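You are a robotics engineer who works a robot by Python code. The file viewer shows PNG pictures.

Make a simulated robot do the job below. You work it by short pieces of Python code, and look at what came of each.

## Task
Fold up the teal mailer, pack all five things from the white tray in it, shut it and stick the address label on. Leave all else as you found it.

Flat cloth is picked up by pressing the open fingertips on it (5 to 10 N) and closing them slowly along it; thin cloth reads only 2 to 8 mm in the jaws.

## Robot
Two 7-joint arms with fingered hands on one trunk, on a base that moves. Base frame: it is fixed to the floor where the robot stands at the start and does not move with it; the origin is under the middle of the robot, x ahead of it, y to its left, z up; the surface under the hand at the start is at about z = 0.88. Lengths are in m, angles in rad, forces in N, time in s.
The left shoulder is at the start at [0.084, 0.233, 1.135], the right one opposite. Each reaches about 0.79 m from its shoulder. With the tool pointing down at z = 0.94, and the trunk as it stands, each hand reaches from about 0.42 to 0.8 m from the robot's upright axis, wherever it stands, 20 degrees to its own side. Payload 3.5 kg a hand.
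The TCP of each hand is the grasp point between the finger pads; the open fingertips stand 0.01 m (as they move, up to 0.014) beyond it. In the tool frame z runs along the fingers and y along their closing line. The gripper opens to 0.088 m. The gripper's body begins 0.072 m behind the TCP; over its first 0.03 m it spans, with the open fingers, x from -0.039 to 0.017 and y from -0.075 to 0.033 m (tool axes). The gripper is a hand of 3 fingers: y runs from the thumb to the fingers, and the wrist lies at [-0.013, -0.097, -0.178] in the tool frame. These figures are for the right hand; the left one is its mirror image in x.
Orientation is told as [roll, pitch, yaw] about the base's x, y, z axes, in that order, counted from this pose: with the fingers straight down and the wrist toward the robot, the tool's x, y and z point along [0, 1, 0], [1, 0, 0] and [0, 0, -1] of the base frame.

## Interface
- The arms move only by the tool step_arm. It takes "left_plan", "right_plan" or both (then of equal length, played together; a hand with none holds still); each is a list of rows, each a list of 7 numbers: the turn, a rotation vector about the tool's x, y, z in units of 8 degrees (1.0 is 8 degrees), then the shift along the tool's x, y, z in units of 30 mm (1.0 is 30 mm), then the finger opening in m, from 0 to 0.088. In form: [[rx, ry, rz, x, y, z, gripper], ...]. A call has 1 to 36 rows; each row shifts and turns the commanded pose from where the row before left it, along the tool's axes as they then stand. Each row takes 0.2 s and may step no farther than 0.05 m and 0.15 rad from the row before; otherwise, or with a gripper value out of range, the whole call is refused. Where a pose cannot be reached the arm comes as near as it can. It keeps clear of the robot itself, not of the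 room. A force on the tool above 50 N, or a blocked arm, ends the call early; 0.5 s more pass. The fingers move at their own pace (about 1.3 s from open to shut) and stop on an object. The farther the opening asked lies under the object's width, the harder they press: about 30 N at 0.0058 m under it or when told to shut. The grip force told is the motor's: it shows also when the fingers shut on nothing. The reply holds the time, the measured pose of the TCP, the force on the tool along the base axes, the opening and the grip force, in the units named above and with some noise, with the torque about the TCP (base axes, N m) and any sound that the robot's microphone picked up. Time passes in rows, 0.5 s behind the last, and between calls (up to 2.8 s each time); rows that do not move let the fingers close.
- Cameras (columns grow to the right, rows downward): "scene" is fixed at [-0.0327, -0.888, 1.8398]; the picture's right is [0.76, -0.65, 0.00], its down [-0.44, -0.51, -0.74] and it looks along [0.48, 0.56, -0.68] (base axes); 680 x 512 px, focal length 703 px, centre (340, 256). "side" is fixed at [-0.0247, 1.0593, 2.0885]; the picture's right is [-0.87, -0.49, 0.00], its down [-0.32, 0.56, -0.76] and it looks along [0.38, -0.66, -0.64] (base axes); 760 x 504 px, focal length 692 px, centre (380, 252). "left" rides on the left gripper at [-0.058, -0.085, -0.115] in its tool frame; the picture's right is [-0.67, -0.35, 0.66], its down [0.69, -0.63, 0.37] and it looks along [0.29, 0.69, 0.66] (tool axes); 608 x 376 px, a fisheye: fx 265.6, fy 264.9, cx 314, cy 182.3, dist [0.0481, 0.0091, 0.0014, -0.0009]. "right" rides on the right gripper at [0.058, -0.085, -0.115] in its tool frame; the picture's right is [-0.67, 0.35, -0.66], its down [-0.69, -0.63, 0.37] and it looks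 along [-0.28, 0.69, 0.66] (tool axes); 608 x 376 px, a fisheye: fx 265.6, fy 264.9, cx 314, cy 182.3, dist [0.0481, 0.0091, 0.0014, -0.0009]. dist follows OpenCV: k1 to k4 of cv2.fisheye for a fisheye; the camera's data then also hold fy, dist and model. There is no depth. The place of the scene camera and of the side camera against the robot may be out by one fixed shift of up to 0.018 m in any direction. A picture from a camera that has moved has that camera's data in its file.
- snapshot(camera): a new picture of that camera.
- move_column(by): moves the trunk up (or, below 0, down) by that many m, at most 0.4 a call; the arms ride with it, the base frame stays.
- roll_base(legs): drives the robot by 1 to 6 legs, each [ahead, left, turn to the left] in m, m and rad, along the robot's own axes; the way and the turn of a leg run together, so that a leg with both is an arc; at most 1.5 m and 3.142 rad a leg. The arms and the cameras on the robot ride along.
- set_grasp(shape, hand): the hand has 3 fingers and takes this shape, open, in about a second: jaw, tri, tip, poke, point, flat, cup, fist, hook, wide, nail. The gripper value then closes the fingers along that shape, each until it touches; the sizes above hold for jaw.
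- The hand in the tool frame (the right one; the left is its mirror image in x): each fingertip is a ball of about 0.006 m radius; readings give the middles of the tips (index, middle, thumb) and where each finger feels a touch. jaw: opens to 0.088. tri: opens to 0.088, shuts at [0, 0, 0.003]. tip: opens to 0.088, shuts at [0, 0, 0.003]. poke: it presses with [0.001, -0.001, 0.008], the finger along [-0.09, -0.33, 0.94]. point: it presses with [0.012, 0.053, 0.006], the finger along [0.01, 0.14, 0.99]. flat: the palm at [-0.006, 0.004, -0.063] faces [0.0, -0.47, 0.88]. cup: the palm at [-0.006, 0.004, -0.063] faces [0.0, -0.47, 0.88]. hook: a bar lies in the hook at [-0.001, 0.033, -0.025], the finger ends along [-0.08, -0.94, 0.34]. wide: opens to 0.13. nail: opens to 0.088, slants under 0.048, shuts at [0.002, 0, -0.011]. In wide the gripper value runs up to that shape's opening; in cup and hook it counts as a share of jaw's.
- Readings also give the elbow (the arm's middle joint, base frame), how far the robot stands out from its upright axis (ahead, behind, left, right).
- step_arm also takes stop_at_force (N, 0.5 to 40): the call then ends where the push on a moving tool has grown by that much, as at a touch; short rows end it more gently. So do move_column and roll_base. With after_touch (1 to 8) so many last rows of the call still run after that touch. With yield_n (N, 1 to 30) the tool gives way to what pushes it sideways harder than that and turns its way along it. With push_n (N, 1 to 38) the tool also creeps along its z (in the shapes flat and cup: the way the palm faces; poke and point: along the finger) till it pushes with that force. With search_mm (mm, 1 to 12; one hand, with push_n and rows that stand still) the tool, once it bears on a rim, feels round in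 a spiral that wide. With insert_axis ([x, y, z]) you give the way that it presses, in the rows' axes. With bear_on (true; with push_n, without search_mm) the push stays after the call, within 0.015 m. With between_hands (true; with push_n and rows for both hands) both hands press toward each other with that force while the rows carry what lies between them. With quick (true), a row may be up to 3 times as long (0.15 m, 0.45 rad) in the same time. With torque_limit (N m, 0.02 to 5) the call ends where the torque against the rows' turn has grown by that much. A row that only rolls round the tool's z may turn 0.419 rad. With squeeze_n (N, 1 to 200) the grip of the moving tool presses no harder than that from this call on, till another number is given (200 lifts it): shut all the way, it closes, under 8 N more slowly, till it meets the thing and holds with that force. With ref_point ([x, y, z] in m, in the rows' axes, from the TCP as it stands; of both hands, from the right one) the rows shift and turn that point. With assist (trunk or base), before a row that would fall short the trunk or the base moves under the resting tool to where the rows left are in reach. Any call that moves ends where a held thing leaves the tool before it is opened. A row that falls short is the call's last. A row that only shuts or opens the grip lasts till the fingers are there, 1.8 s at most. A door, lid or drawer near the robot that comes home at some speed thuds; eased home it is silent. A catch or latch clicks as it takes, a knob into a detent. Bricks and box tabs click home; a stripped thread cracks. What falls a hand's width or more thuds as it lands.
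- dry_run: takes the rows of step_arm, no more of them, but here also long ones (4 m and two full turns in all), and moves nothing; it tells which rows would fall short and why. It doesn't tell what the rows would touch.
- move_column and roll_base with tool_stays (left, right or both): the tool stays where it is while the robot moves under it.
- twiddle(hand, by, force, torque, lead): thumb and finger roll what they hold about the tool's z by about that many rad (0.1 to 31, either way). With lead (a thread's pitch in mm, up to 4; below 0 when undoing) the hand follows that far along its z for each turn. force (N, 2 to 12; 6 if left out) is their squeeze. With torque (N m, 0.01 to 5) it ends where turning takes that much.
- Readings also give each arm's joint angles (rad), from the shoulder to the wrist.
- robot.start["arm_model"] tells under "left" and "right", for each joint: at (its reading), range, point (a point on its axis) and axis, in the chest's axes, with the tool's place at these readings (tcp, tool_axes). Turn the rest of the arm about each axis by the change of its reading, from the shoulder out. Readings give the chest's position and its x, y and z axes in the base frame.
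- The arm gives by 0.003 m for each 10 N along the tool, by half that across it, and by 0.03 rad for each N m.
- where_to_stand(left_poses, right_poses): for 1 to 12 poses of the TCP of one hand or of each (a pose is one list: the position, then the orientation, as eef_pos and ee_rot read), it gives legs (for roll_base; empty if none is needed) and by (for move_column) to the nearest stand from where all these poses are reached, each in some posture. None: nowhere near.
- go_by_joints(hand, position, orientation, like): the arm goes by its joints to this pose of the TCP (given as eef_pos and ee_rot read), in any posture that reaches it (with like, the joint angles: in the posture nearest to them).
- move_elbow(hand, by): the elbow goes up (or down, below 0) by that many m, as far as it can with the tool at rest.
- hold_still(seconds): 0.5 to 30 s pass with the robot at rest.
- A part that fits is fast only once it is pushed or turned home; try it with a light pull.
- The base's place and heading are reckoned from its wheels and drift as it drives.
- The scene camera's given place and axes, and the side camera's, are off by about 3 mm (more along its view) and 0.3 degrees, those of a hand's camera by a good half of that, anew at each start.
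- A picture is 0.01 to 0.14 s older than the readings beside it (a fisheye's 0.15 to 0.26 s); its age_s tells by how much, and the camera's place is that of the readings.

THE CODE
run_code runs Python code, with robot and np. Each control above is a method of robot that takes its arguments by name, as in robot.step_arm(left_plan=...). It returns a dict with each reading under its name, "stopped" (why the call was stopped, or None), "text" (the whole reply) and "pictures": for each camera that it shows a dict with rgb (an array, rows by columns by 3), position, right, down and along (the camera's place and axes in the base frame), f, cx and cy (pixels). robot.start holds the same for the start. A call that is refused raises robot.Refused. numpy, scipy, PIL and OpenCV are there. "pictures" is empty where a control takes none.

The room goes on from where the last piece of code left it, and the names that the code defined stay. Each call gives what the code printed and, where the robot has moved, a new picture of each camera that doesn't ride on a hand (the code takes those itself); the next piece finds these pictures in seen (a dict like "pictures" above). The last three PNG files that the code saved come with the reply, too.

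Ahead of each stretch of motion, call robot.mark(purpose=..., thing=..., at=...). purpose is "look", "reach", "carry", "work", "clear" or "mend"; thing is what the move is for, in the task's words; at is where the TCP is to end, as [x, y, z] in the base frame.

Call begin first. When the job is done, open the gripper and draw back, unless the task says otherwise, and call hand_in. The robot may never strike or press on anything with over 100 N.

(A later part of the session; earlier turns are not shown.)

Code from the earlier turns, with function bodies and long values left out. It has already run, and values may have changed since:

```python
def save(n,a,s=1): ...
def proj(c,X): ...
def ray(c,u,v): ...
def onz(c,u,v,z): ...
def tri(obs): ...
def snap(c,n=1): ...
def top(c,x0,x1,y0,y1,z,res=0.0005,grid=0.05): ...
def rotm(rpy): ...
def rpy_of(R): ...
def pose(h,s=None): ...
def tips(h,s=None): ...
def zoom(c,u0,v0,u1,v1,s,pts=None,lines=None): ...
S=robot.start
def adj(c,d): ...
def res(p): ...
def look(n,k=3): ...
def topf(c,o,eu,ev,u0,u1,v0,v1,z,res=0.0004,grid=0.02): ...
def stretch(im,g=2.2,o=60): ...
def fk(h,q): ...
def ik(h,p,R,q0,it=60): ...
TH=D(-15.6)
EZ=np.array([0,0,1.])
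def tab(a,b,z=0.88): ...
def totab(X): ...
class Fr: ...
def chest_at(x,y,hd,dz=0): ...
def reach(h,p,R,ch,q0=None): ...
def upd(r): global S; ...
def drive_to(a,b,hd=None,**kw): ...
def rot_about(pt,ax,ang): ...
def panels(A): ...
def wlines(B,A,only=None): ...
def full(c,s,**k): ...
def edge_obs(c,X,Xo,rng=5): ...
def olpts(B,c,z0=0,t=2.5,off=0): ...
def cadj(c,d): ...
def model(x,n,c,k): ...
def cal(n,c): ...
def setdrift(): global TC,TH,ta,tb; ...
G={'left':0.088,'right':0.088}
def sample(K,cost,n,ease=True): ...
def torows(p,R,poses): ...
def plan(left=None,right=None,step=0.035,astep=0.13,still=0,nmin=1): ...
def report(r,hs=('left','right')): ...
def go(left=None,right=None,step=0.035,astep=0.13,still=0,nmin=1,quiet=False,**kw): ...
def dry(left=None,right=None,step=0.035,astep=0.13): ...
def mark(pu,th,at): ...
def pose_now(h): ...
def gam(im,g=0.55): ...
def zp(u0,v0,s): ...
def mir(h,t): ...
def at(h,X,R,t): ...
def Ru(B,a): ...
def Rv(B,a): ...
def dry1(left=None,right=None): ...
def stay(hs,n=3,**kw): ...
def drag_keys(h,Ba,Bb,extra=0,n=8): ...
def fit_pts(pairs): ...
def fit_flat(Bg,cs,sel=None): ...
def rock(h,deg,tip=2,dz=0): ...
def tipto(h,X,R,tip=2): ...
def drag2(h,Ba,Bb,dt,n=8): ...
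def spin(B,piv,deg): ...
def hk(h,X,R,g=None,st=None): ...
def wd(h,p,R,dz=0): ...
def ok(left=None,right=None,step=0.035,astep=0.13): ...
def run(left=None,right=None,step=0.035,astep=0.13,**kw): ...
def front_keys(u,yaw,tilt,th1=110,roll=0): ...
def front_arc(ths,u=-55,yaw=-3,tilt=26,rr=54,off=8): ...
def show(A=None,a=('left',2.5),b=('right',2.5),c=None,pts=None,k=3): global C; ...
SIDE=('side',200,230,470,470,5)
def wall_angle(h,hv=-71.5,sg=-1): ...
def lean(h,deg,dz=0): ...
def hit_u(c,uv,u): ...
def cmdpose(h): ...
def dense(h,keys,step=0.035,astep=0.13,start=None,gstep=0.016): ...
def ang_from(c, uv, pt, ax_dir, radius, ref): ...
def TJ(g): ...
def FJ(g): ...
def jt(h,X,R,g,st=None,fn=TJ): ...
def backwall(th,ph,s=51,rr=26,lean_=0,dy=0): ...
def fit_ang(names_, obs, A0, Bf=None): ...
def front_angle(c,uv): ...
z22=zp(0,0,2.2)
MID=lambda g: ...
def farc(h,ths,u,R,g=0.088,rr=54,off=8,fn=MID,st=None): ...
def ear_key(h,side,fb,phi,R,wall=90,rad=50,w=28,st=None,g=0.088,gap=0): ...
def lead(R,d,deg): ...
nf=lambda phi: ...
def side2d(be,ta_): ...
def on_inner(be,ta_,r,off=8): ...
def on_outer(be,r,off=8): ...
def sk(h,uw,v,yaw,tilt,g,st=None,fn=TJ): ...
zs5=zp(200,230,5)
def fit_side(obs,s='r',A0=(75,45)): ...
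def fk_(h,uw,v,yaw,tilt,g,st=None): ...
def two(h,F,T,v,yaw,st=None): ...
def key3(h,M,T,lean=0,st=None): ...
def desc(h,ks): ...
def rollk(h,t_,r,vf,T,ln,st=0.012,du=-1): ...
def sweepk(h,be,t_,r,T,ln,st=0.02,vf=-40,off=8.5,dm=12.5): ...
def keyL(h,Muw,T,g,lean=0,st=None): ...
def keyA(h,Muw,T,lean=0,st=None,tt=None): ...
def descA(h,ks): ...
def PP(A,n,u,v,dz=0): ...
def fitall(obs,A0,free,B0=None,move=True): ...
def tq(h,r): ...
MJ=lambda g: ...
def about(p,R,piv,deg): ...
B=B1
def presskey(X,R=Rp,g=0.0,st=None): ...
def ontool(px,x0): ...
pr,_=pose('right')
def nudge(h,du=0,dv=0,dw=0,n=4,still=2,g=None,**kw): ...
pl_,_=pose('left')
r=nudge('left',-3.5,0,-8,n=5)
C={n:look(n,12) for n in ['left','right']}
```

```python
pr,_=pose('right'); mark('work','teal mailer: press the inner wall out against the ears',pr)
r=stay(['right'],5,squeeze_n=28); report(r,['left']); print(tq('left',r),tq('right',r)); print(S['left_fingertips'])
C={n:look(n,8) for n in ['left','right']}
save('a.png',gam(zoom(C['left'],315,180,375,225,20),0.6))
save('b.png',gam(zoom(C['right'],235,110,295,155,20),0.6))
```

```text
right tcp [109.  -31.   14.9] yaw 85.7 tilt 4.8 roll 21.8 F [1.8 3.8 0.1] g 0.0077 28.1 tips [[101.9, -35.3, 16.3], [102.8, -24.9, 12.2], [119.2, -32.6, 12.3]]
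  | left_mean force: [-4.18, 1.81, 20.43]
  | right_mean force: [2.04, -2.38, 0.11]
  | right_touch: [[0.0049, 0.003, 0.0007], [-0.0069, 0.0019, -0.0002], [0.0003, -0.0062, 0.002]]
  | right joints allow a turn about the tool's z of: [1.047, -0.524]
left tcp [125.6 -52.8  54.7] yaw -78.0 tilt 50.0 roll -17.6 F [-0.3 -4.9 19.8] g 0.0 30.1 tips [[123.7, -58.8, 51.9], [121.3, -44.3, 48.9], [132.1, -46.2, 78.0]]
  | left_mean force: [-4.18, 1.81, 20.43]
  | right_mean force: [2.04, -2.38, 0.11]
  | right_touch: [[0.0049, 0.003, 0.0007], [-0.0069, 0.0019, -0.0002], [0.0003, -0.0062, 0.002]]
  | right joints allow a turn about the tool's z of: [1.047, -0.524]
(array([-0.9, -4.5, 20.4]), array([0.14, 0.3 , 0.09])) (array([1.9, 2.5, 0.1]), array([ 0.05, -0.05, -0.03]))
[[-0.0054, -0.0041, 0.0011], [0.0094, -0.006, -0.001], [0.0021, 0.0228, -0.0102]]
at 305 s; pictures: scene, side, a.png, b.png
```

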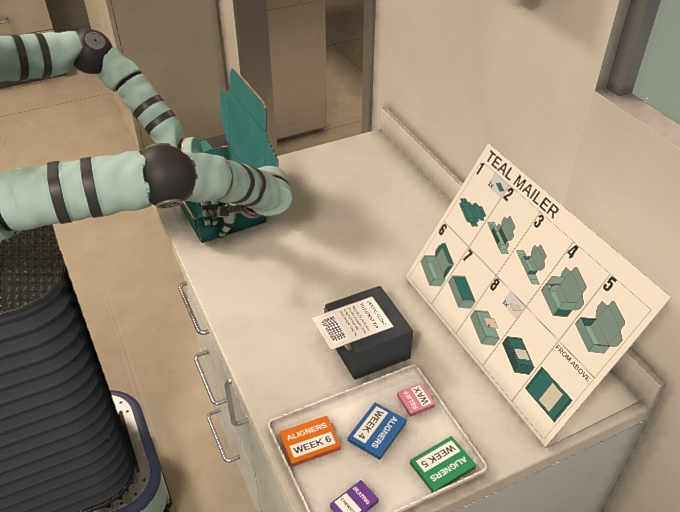

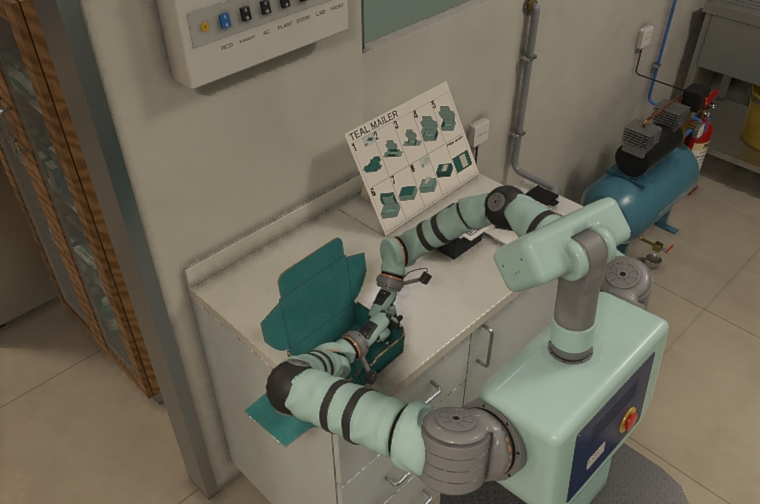

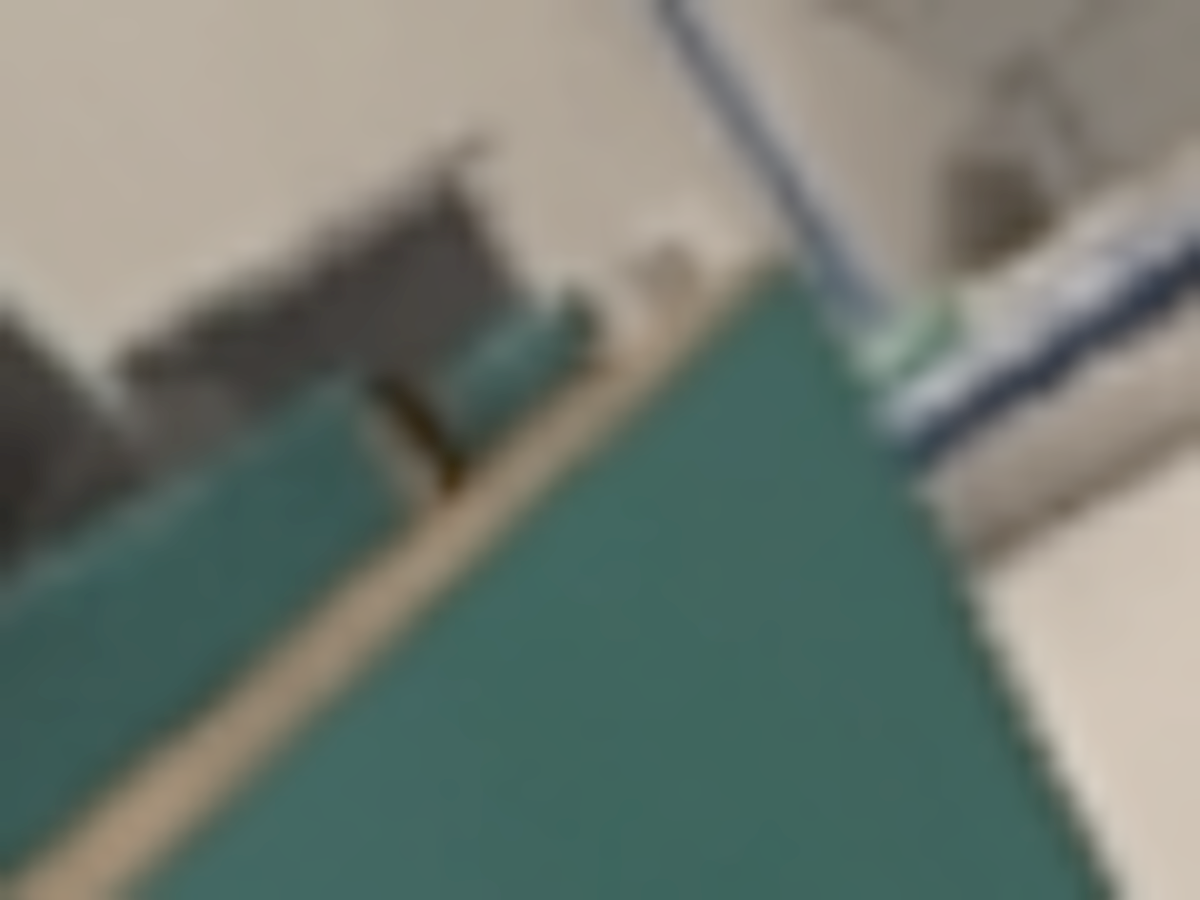

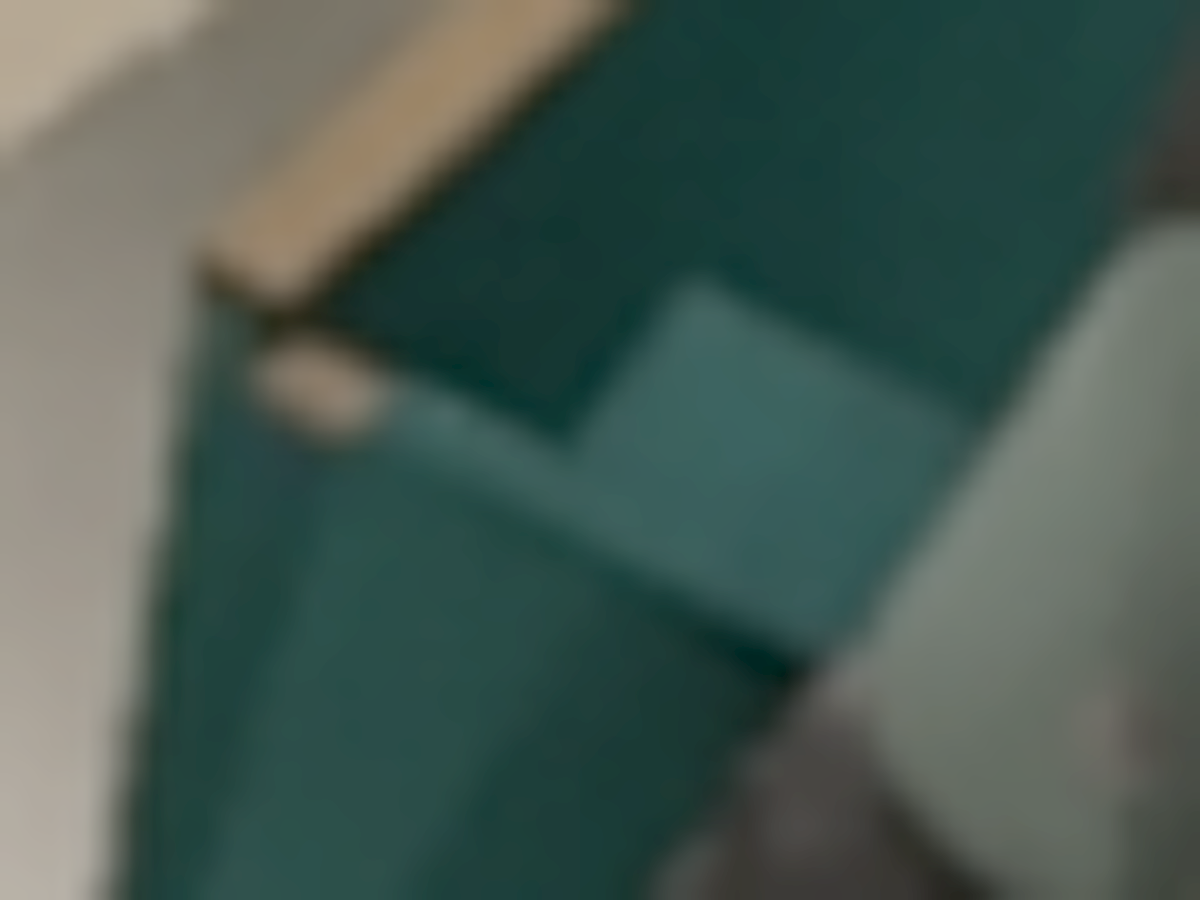

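```python
SND=[]
_upd=upd
def chk(r):
    for l in r['text'].split('\n'):
        if any(w in l.lower() for w in ('click','sound','heard','thud','microphone')): SND.append((r.get('time_s'),l)); print('SOUND',l)
    return r
def upd(r): return _upd(chk(r))
pr,_=pose('right'); mark('work','teal mailer: press the right wall top down',pr)
r=stay(['right'],5,squeeze_n=4); report(r,['left']); print(tq('left',r),tq('right',r)); print(S['left_fingertips'])
print(robot.snapshot(camera='left')['text'])
C={n:look(n,8) for n in ['left','right']}
save('a.png',gam(zoom(C['left'],315,180,375,225,20),0.6))
save('b.png',gam(zoom(C['right'],235,110,295,155,20),0.6))
```

```text
right tcp [107.4 -31.1  15.5] yaw 85.8 tilt 4.9 roll 21.8 F [ 1.6  2.  -0.4] g 0.0086 4.7 tips [[100.5, -35.5, 16.4], [99.3, -23.0, 11.0], [117.3, -33.2, 11.6]]
  | left_mean force: [-3.65, 1.71, 19.58]
  | right_mean force: [1.65, -2.02, 0.26]
  | right_touch: [[0.0037, 0.0028, 0.0018], [-0.0091, 0.0034, 0.0009], [0.0001, -0.0065, 0.0027]]
  | right joints allow a turn about the tool's z of: [1.047, -0.524]
left tcp [125.3 -52.8  54.7] yaw -78.1 tilt 50.0 roll -17.5 F [-1.  -3.7 19.1] g 0.0 29.7 tips [[123.4, -58.8, 51.9], [121.0, -44.2, 48.9], [132.8, -45.8, 78.7]]
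  | left_mean force: [-3.65, 1.71, 19.58]
  | right_mean force: [1.65, -2.02, 0.26]
  | right_touch: [[0.0037, 0.0028, 0.0018], [-0.0091, 0.0034, 0.0009], [0.0001, -0.0065, 0.0027]]
  | right joints allow a turn about the tool's z of: [1.047, -0.524]
(array([-0.9, -3.9, 19.6]), array([0.09, 0.29, 0.1 ])) (array([1.6, 2.1, 0.3]), array([ 0.04, -0.01, -0.01]))
[[-0.0054, -0.0041, 0.0011], [0.0094, -0.006, -0.001], [0.0024, 0.024, -0.0099]]
taken
at 306 s; pictures: scene, side, a.png, b.png
```

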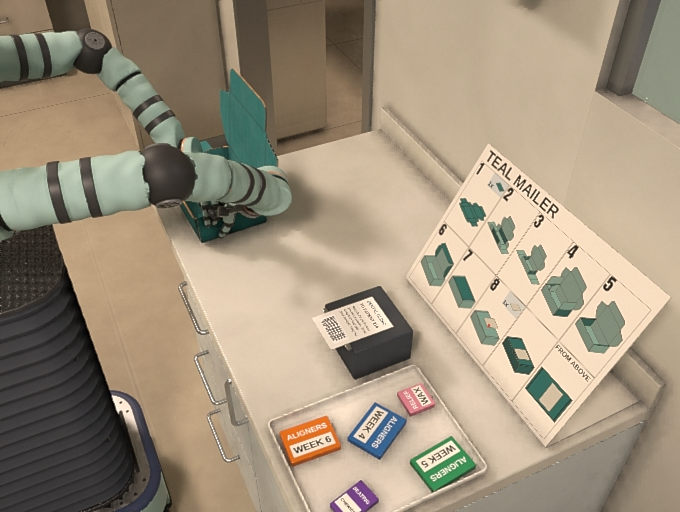

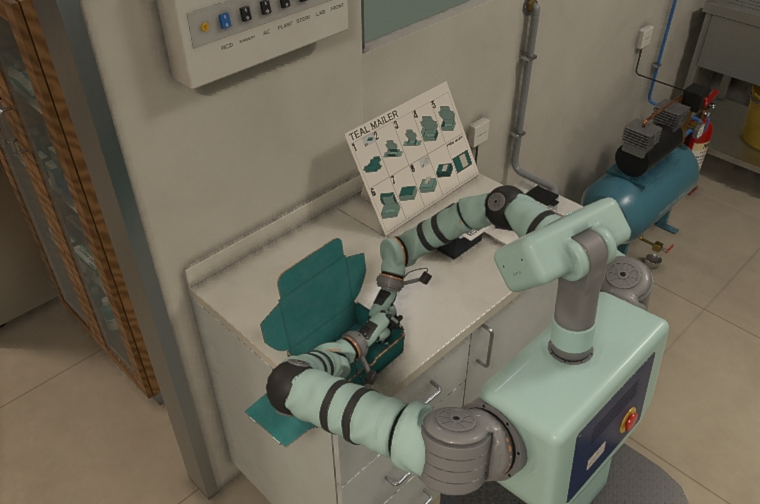

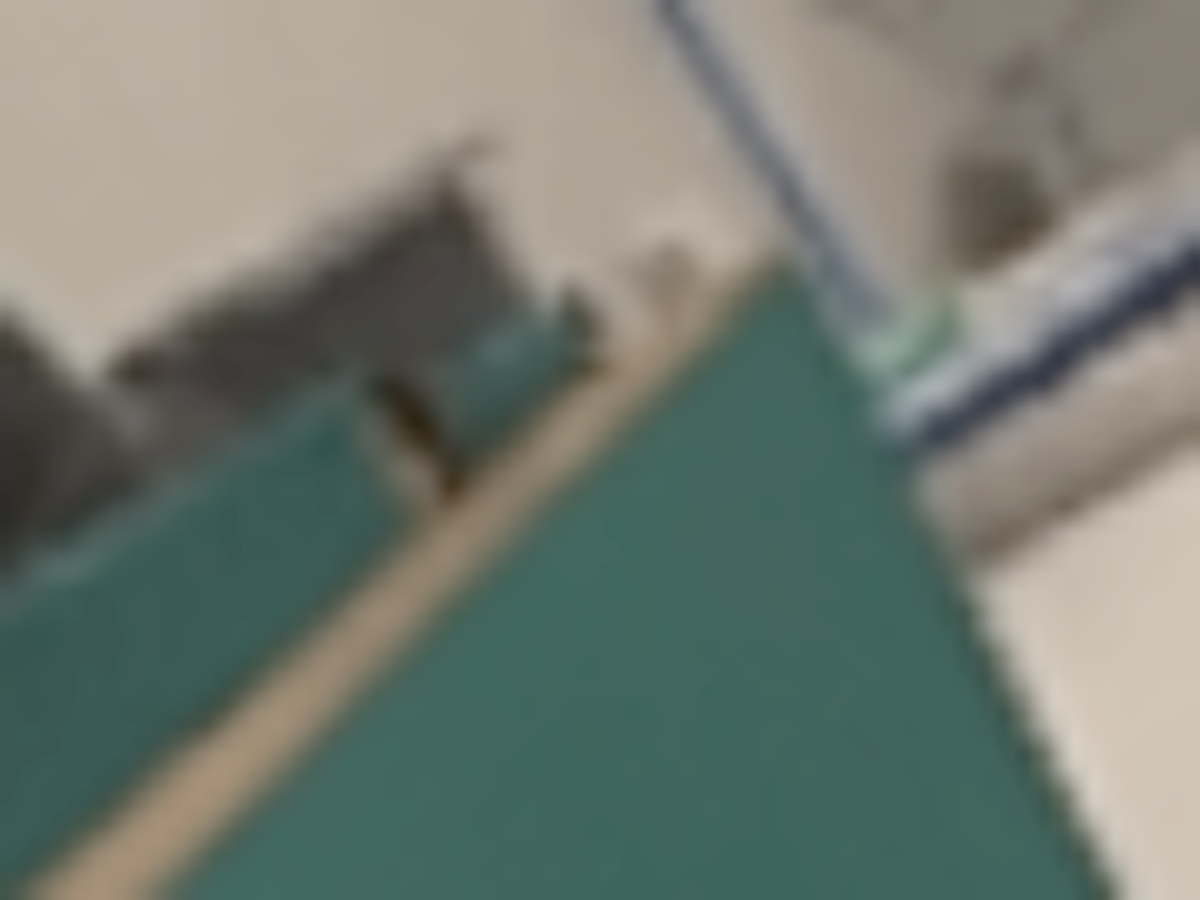

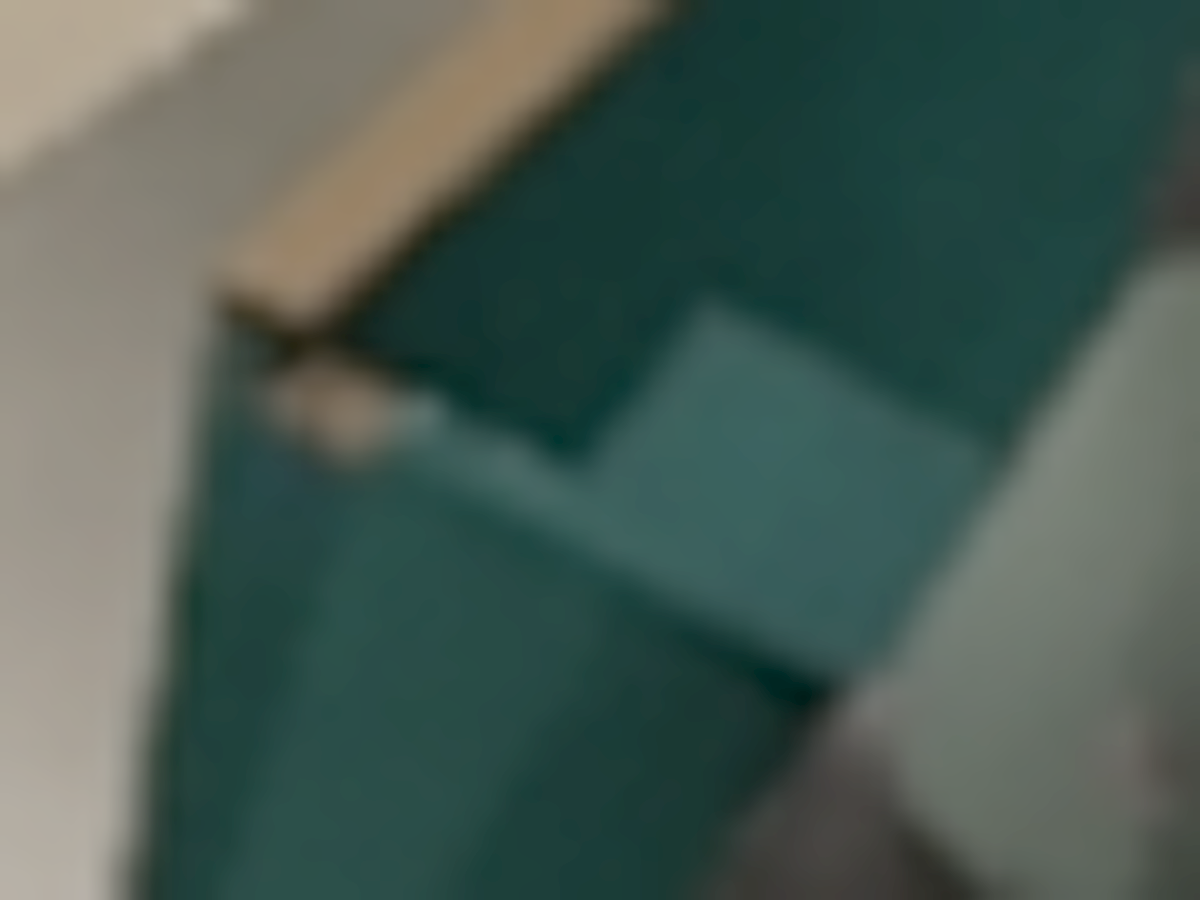

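```python
c=C['right']; z=zp(235,110,20)
for nm,px in [('outer hinge',(425,428)),('strip outer end',(575,485)),('inner hinge',(712,328))]:
    print(nm,[B.inv(onz(c,*z(*px),0.88+w/1000)).round(1).tolist() for w in (67.5,69)])
pl_,Rl_=pose('left')
save('a.png',gam(zoom(c,200,80,400,230,6,pts=list(tips('left'))+list(tips('right'))),0.6))
save('b.png',gam(full(c,2,pts=list(tips('left'))+list(tips('right'))),0.6))
zl=zp(315,180,20)
print(tri([(c,*z(425,428)),(C['left'],*zl(580,325))]),B.inv(tri([(c,*z(425,428)),(C['left'],*zl(580,325))])[0]))
print(B.inv(tri([(c,*z(712,328)),(C['left'],*zl(385,400))])[0]))
```

```text
outer hinge [[111.4, -74.2, 67.5], [113.4, -73.6, 69.0]]
strip outer end [[110.8, -70.7, 67.5], [112.9, -70.2, 69.0]]
inner hinge [[103.1, -70.7, 67.5], [105.3, -70.2, 69.0]]
(array([0.4611, 0.1087, 0.9487]), [0.0016, 0.0016]) [113.1933 -75.2908  68.6844]
[107.3606 -71.4136  70.0621]
at 306 s; pictures: a.png, b.png
```

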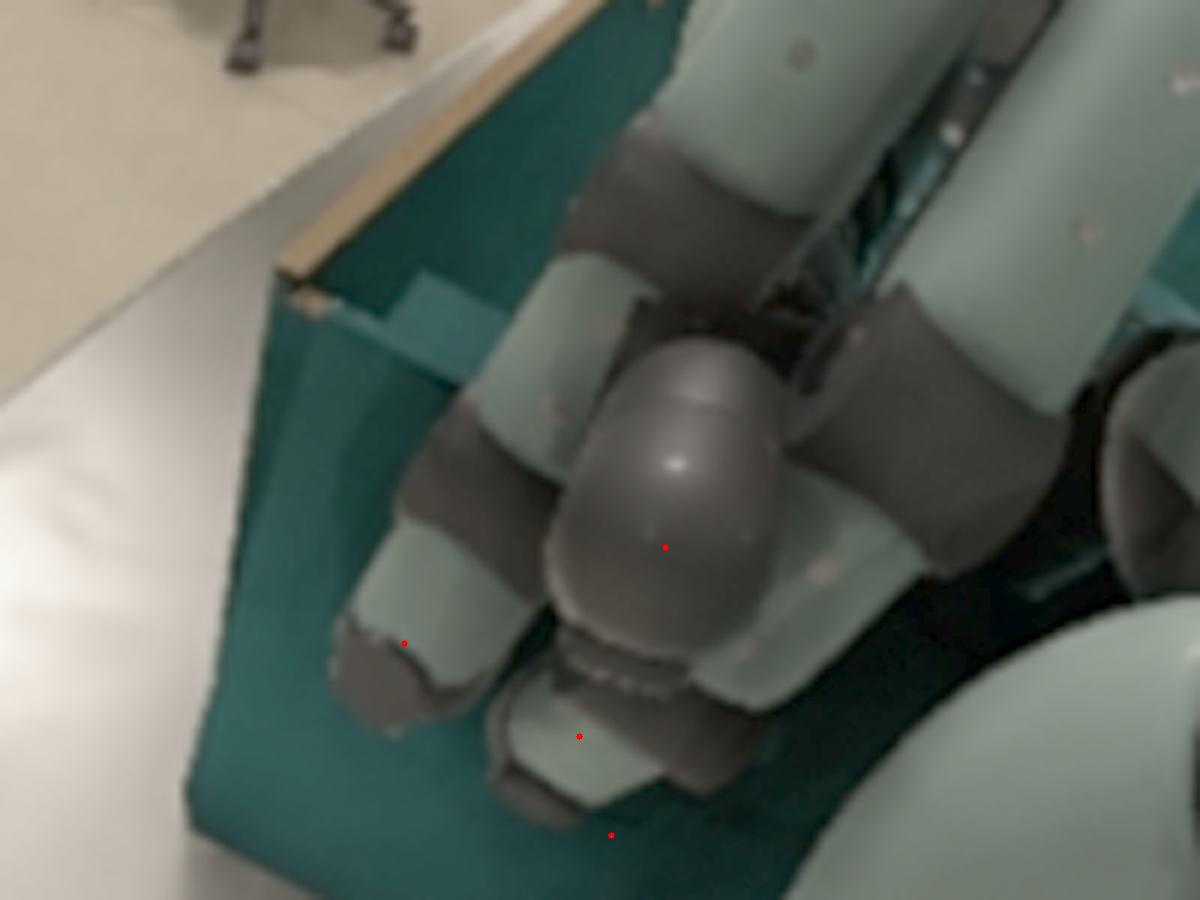

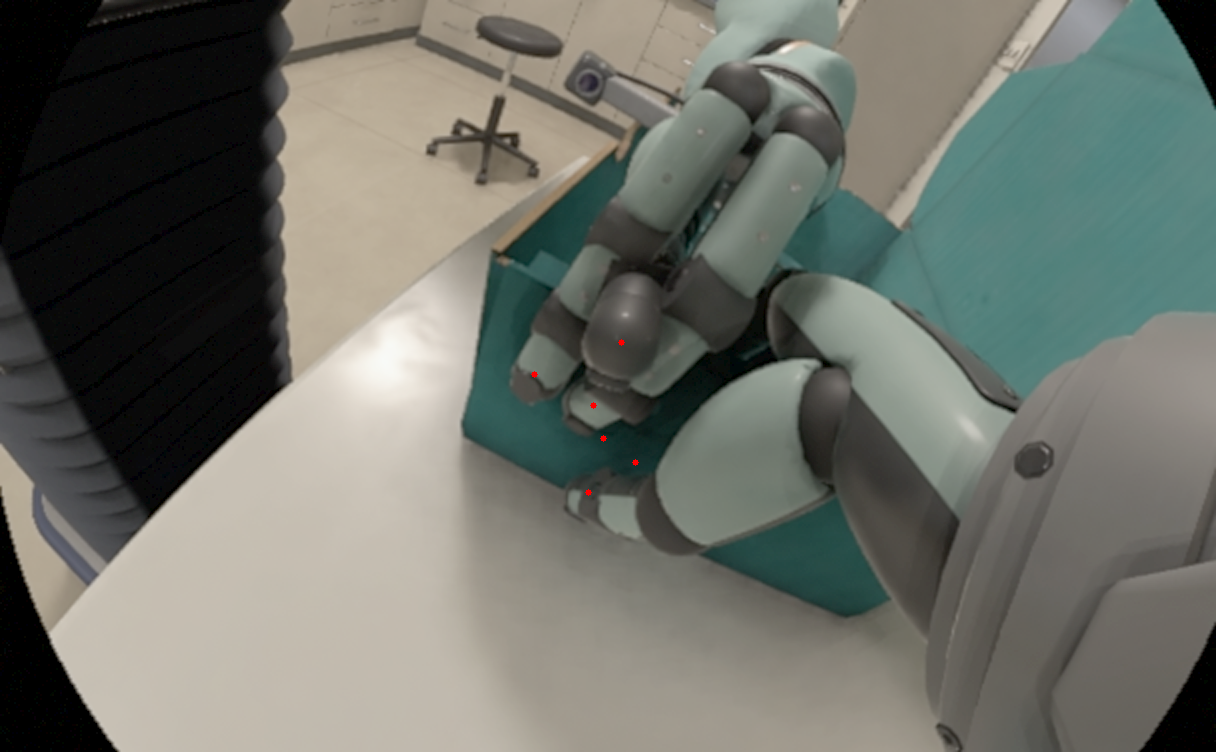

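```python
pl_,_=pose('left'); mark('work','teal mailer: press the right wall top down',pl_-0.005*B.u)
r=nudge('left',-8,0,-2,n=6); print(S['left_fingertips'])
C={n:look(n,8) for n in ['left','right']}
save('a.png',gam(zoom(C['left'],305,175,365,220,20),0.6))
save('b.png',gam(zoom(C['right'],235,110,295,155,20),0.6))
```

```text
SOUND heard: click, click
left tcp [123.9 -53.6  54.3] yaw -78.2 tilt 49.6 roll -17.4 F [14.9 -1.2 27.9] g 0.0 30.3 tips [[121.9, -58.8, 52.0], [119.6, -45.0, 48.5], [131.1, -47.4, 79.8]]
right tcp [110.5 -31.1  16. ] yaw 85.7 tilt 5.0 roll 21.8 F [-0.7  1.8  0.7] g 0.0077 3.8 tips [[100.4, -36.4, 16.6], [101.6, -22.5, 11.4], [119.9, -32.3, 10.8]]
  | left_mean force: [-5.02, -13.96, 26.6]
  | right_mean force: [2.54, 1.47, 1.23]
  | right_touch: [[0.0052, 0.0052, 0.0019], [-0.0093, 0.0045, 0.0017], [-0.0013, -0.005, 0.0025]]
  | left joints allow a turn about the tool's z of: [3.84, -0.698]
  | heard: click, click
(array([14.7, -1.9, 26.6]), array([0.06, 0.62, 0.01])) (array([-2. ,  2.2,  1.2]), array([-0.01, -0.  ,  0.03]))
[[-0.0047, -0.0037, 0.0006], [0.0094, -0.006, -0.001], [0.0014, 0.0248, -0.0111]]
at 308 s; pictures: scene, side, a.png, b.png
```

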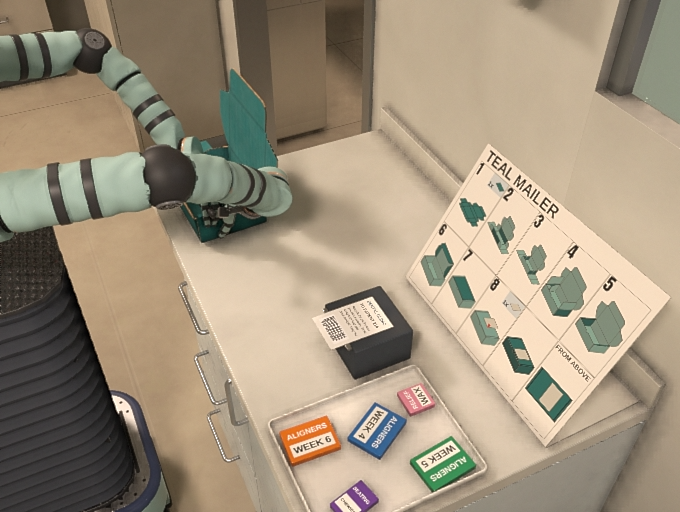

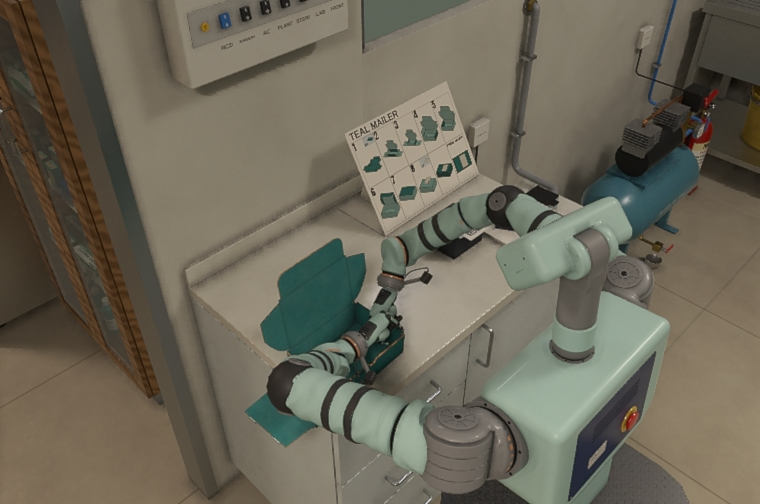

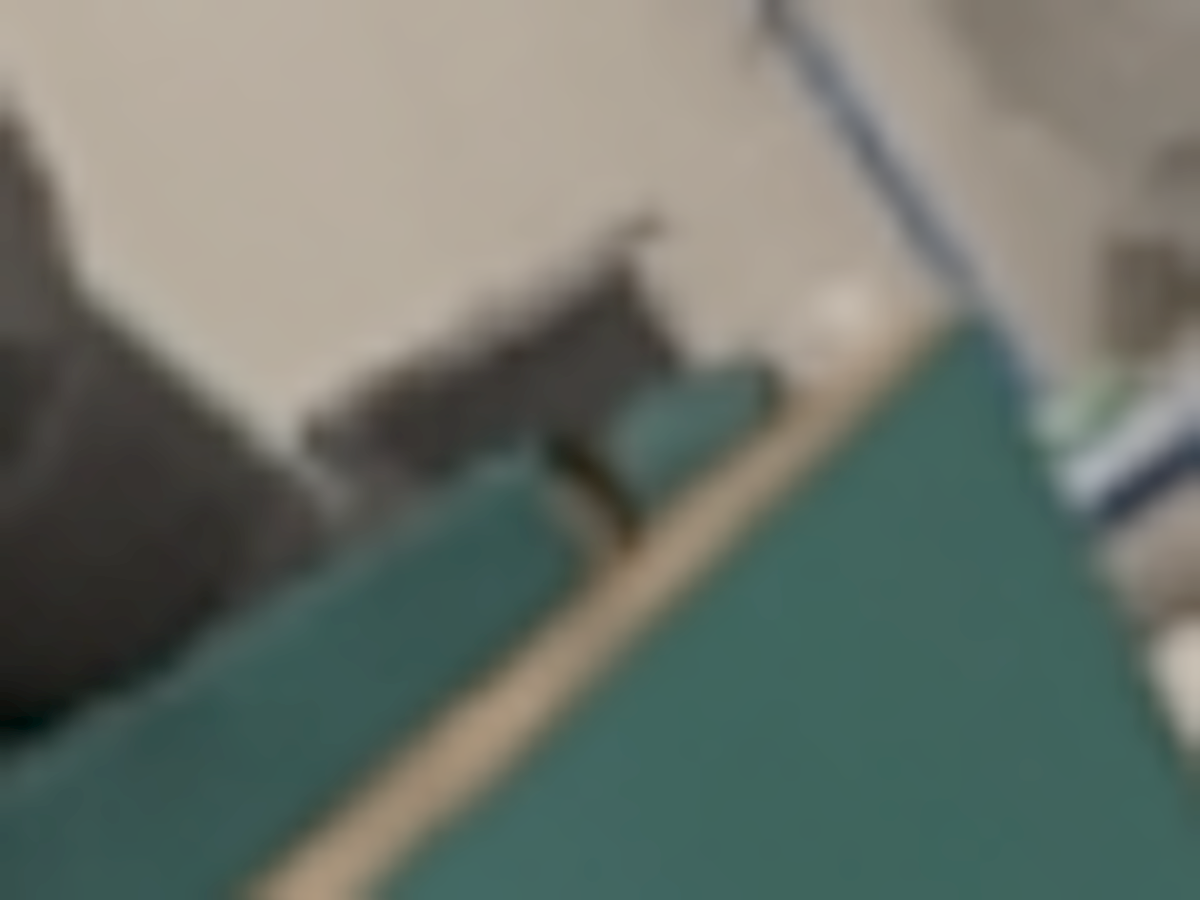

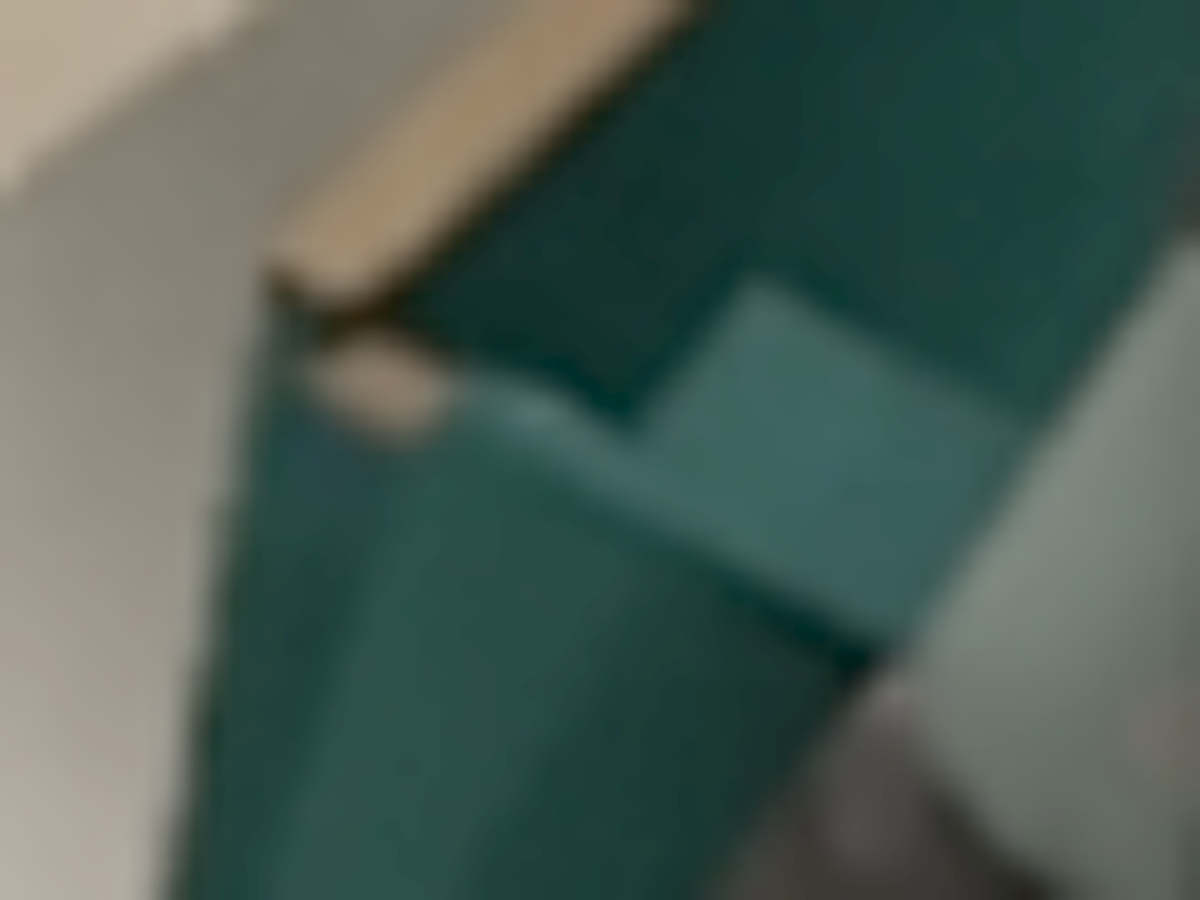

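```python
B=Fr(B.p(3.5,-1,0),B.hd)
pl_,Rl_=cmdpose('left'); pm,_=pose('left')
kl=[(pm+0.003*B.u+0.006*EZ,Rl_,0.0,0.008),(pm+0.004*B.u+0.040*EZ-0.004*B.v,Rl_,0.004,0.02),(B.p(70,-70,118),B.R(-85,36,-6),0.03),(B.p(-60,-95,115),B.R(-84,14,0),0.07),(B.p(-165,-118,85),B.R(-84,4,0),0.088)]
mark('reach','teal mailer: left front ear',kl[-1][0])
r=run(left=kl,step=0.04)
A={'F':86,'B':87,'or':90,'ir':180,'efr':90,'ebr':90,'ebl':78,'efl':-5}
show(A,a=('left',2.2),b=('right',2.2),c=SIDE)
```

```text
left tcp [-173.5 -114.7   76.7] yaw -84.0 tilt 4.5 roll 0.0 F [-0.1  0.5  0.2] g 0.0388 0.0 tips [[-138.3, -116.6, 74.1], [-141.4, -101.6, 74.9], [-204.4, -116.4, 69.9]]
  | right_touch: [[0.0046, 0.0041, 0.0017], [-0.0114, 0.0063, 0.007], [0.0001, -0.0053, 0.0031]]
  | left joints allow a turn about the tool's z of: [4.538, -0.349]
at 311 s; pictures: scene, side, a.png, b.png, c.png
```

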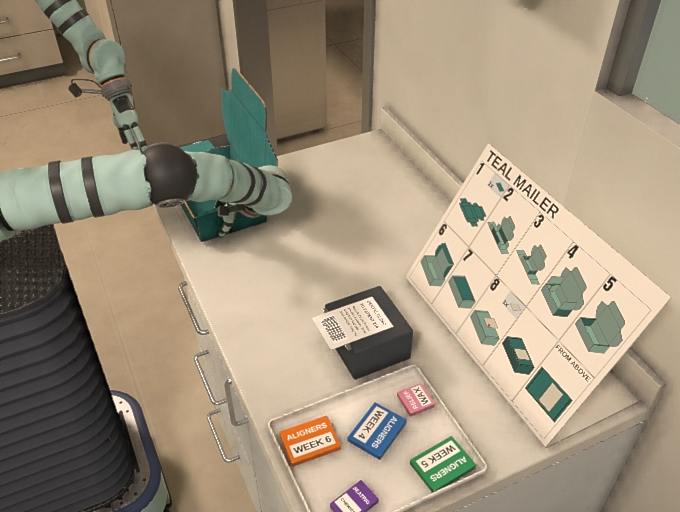

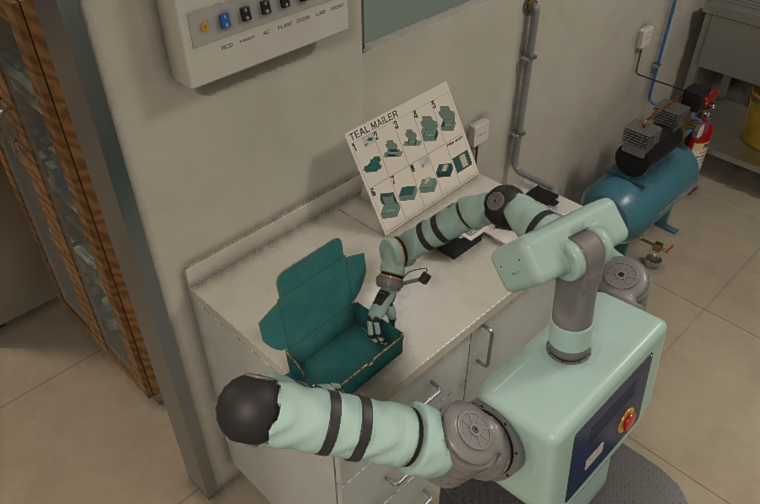

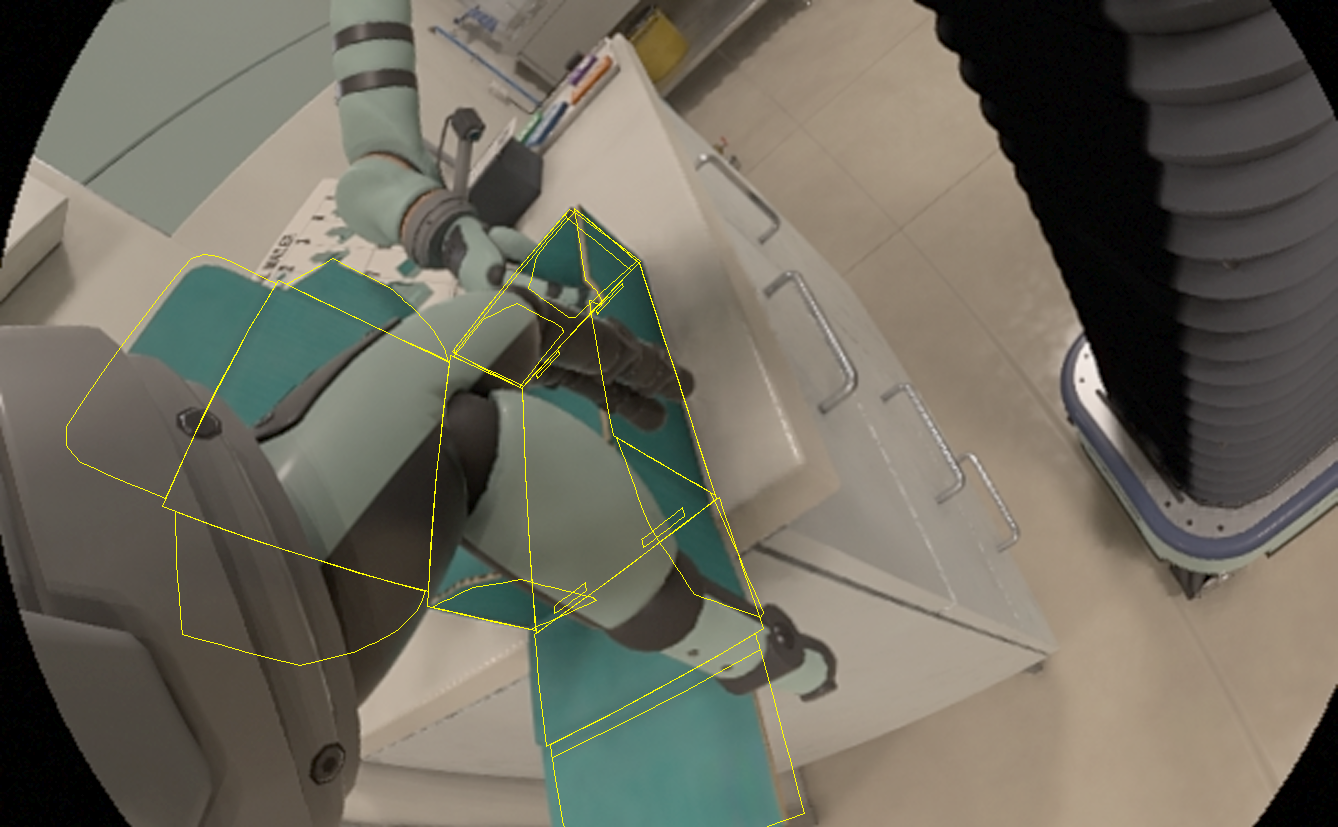

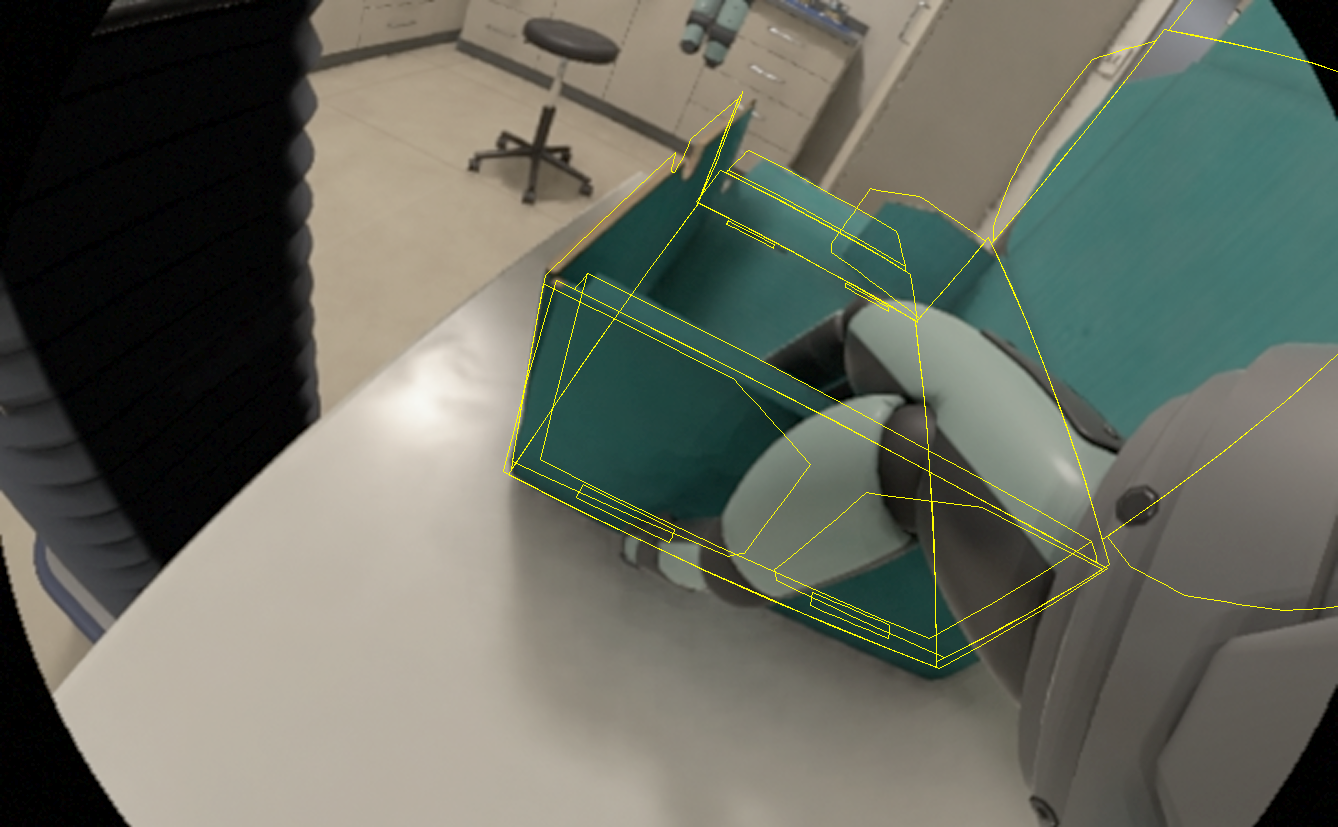

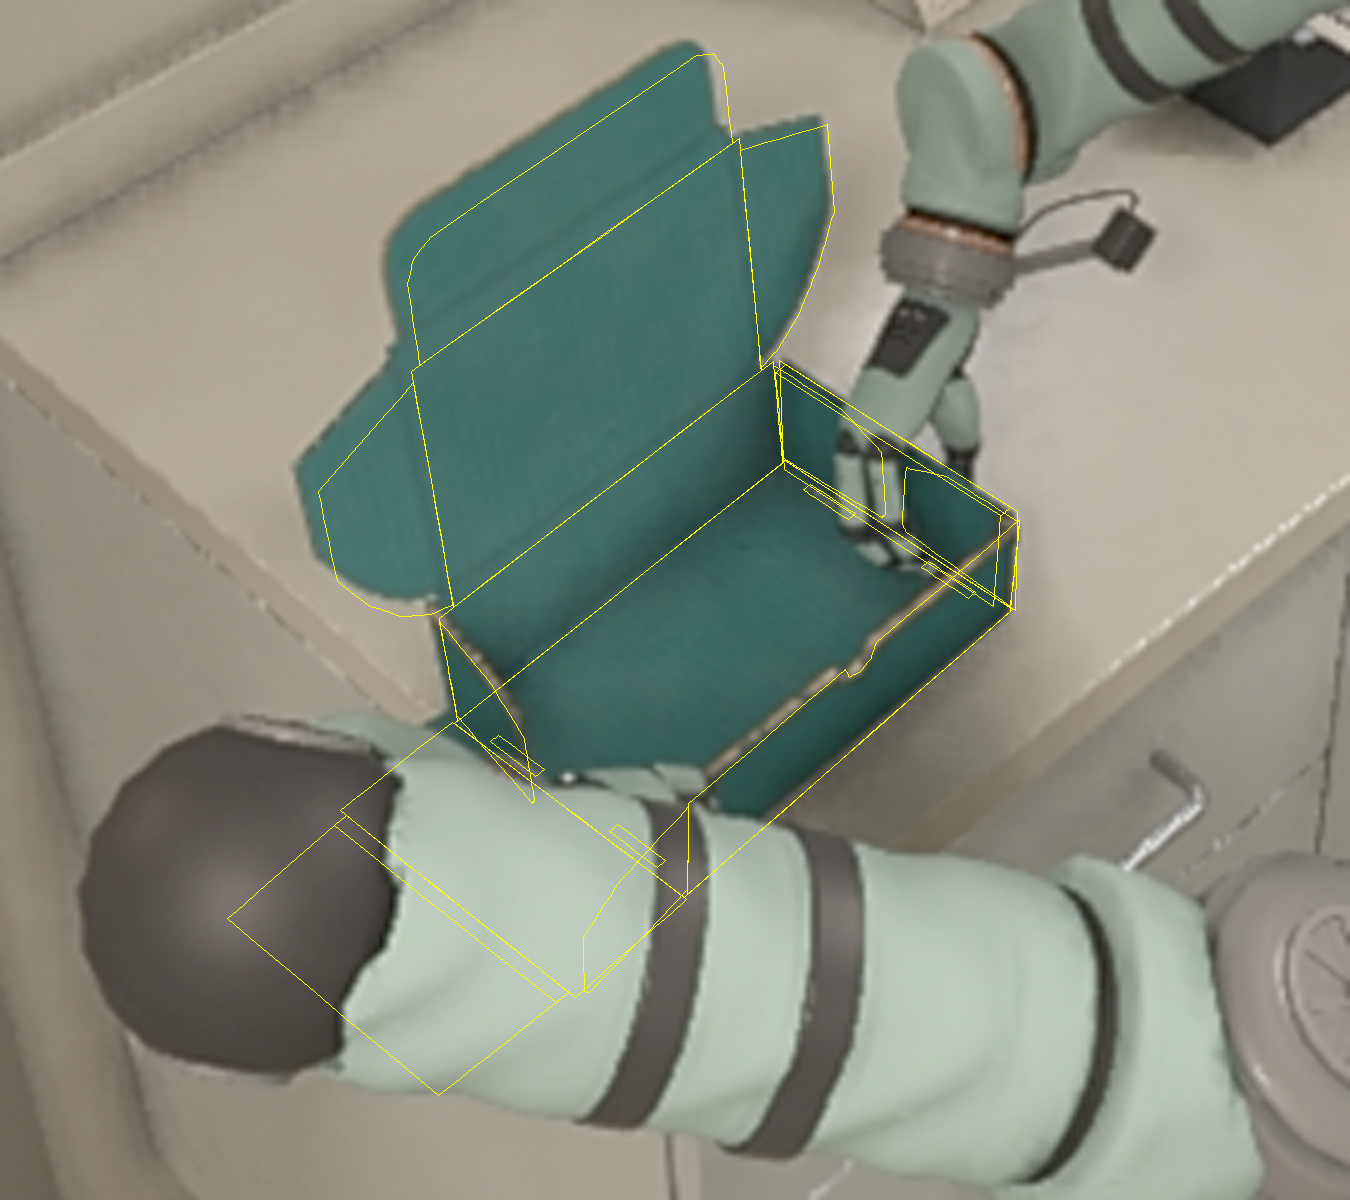

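```python
obs=[(C['right'],z22(511,473),('floor',109,-73,-3)),(C['right'],z22(932,681),('floor',109,73,-3)),(C['right'],z22(997,252),('B',-106,137.5,-1.5)),(C['right'],z22(752,101),('F',-106,-136,-1.5)),(C['right'],z22(549,274),('F',106,-136,-1.5)),
(C['left'],z22(540,744),('ol',-174,73,-1.5)),(C['left'],z22(580,207),('F',106,-136,-1.5)),
(C['side'],zs5(1022,520),('F',106,-136,-1.5)),(C['side'],zs5(433,607),('B',-106,137.5,-1.5)),(C['side'],zs5(296,468),('fll',-153,250,-1.5)),(C['side'],zs5(822,116),('flr',153,250,-1.5))]
A.update(L=0,ol=0,il=0)
Bn,A=fitall(obs,A,['F','B','L','ol']); B=Bn; print(totab(B.o),np.degrees(B.hd-TH))
r=robot.snapshot(camera='left'); report(S)
```

```text
shift [ 0.2  4.7 -2. ] {'F': np.float64(86.1), 'B': np.float64(88.9), 'L': np.float64(-5.9), 'ol': np.float64(-2.1)} res [[-1.9, 1.2], [1.4, 0.7], [1.5, -2.4], [-0.5, 0.9], [-0.1, -2.0], [-0.0, 1.1], [-2.4, 0.9], [-1.1, 0.6], [-0.3, -0.4], [0.2, -0.1], [-0.1, -0.0]]
[0.1102 0.1263 0.88  ] 1.7097324276065236
left tcp [-169.5 -125.4   76.7] yaw -82.0 tilt 4.5 roll 0.0 F [-0.1  0.5  0.2] g 0.0388 0.0 tips [[-134.2, -126.1, 74.1], [-137.9, -111.1, 74.9], [-200.3, -128.2, 69.9]]
right tcp [104.8 -29.7  15.4] yaw 87.7 tilt 4.9 roll 21.8 F [-0.5 -0.5  2.3] g 0.0088 4.4 tips [[94.9, -35.3, 15.9], [95.6, -21.5, 10.8], [114.9, -31.0, 11.5]]
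  | right_touch: [[0.0046, 0.0041, 0.0017], [-0.0114, 0.0063, 0.007], [0.0001, -0.0053, 0.0031]]
  | left joints allow a turn about the tool's z of: [4.538, -0.349]
at 311 s; pictures: none, as the robot has not moved
```

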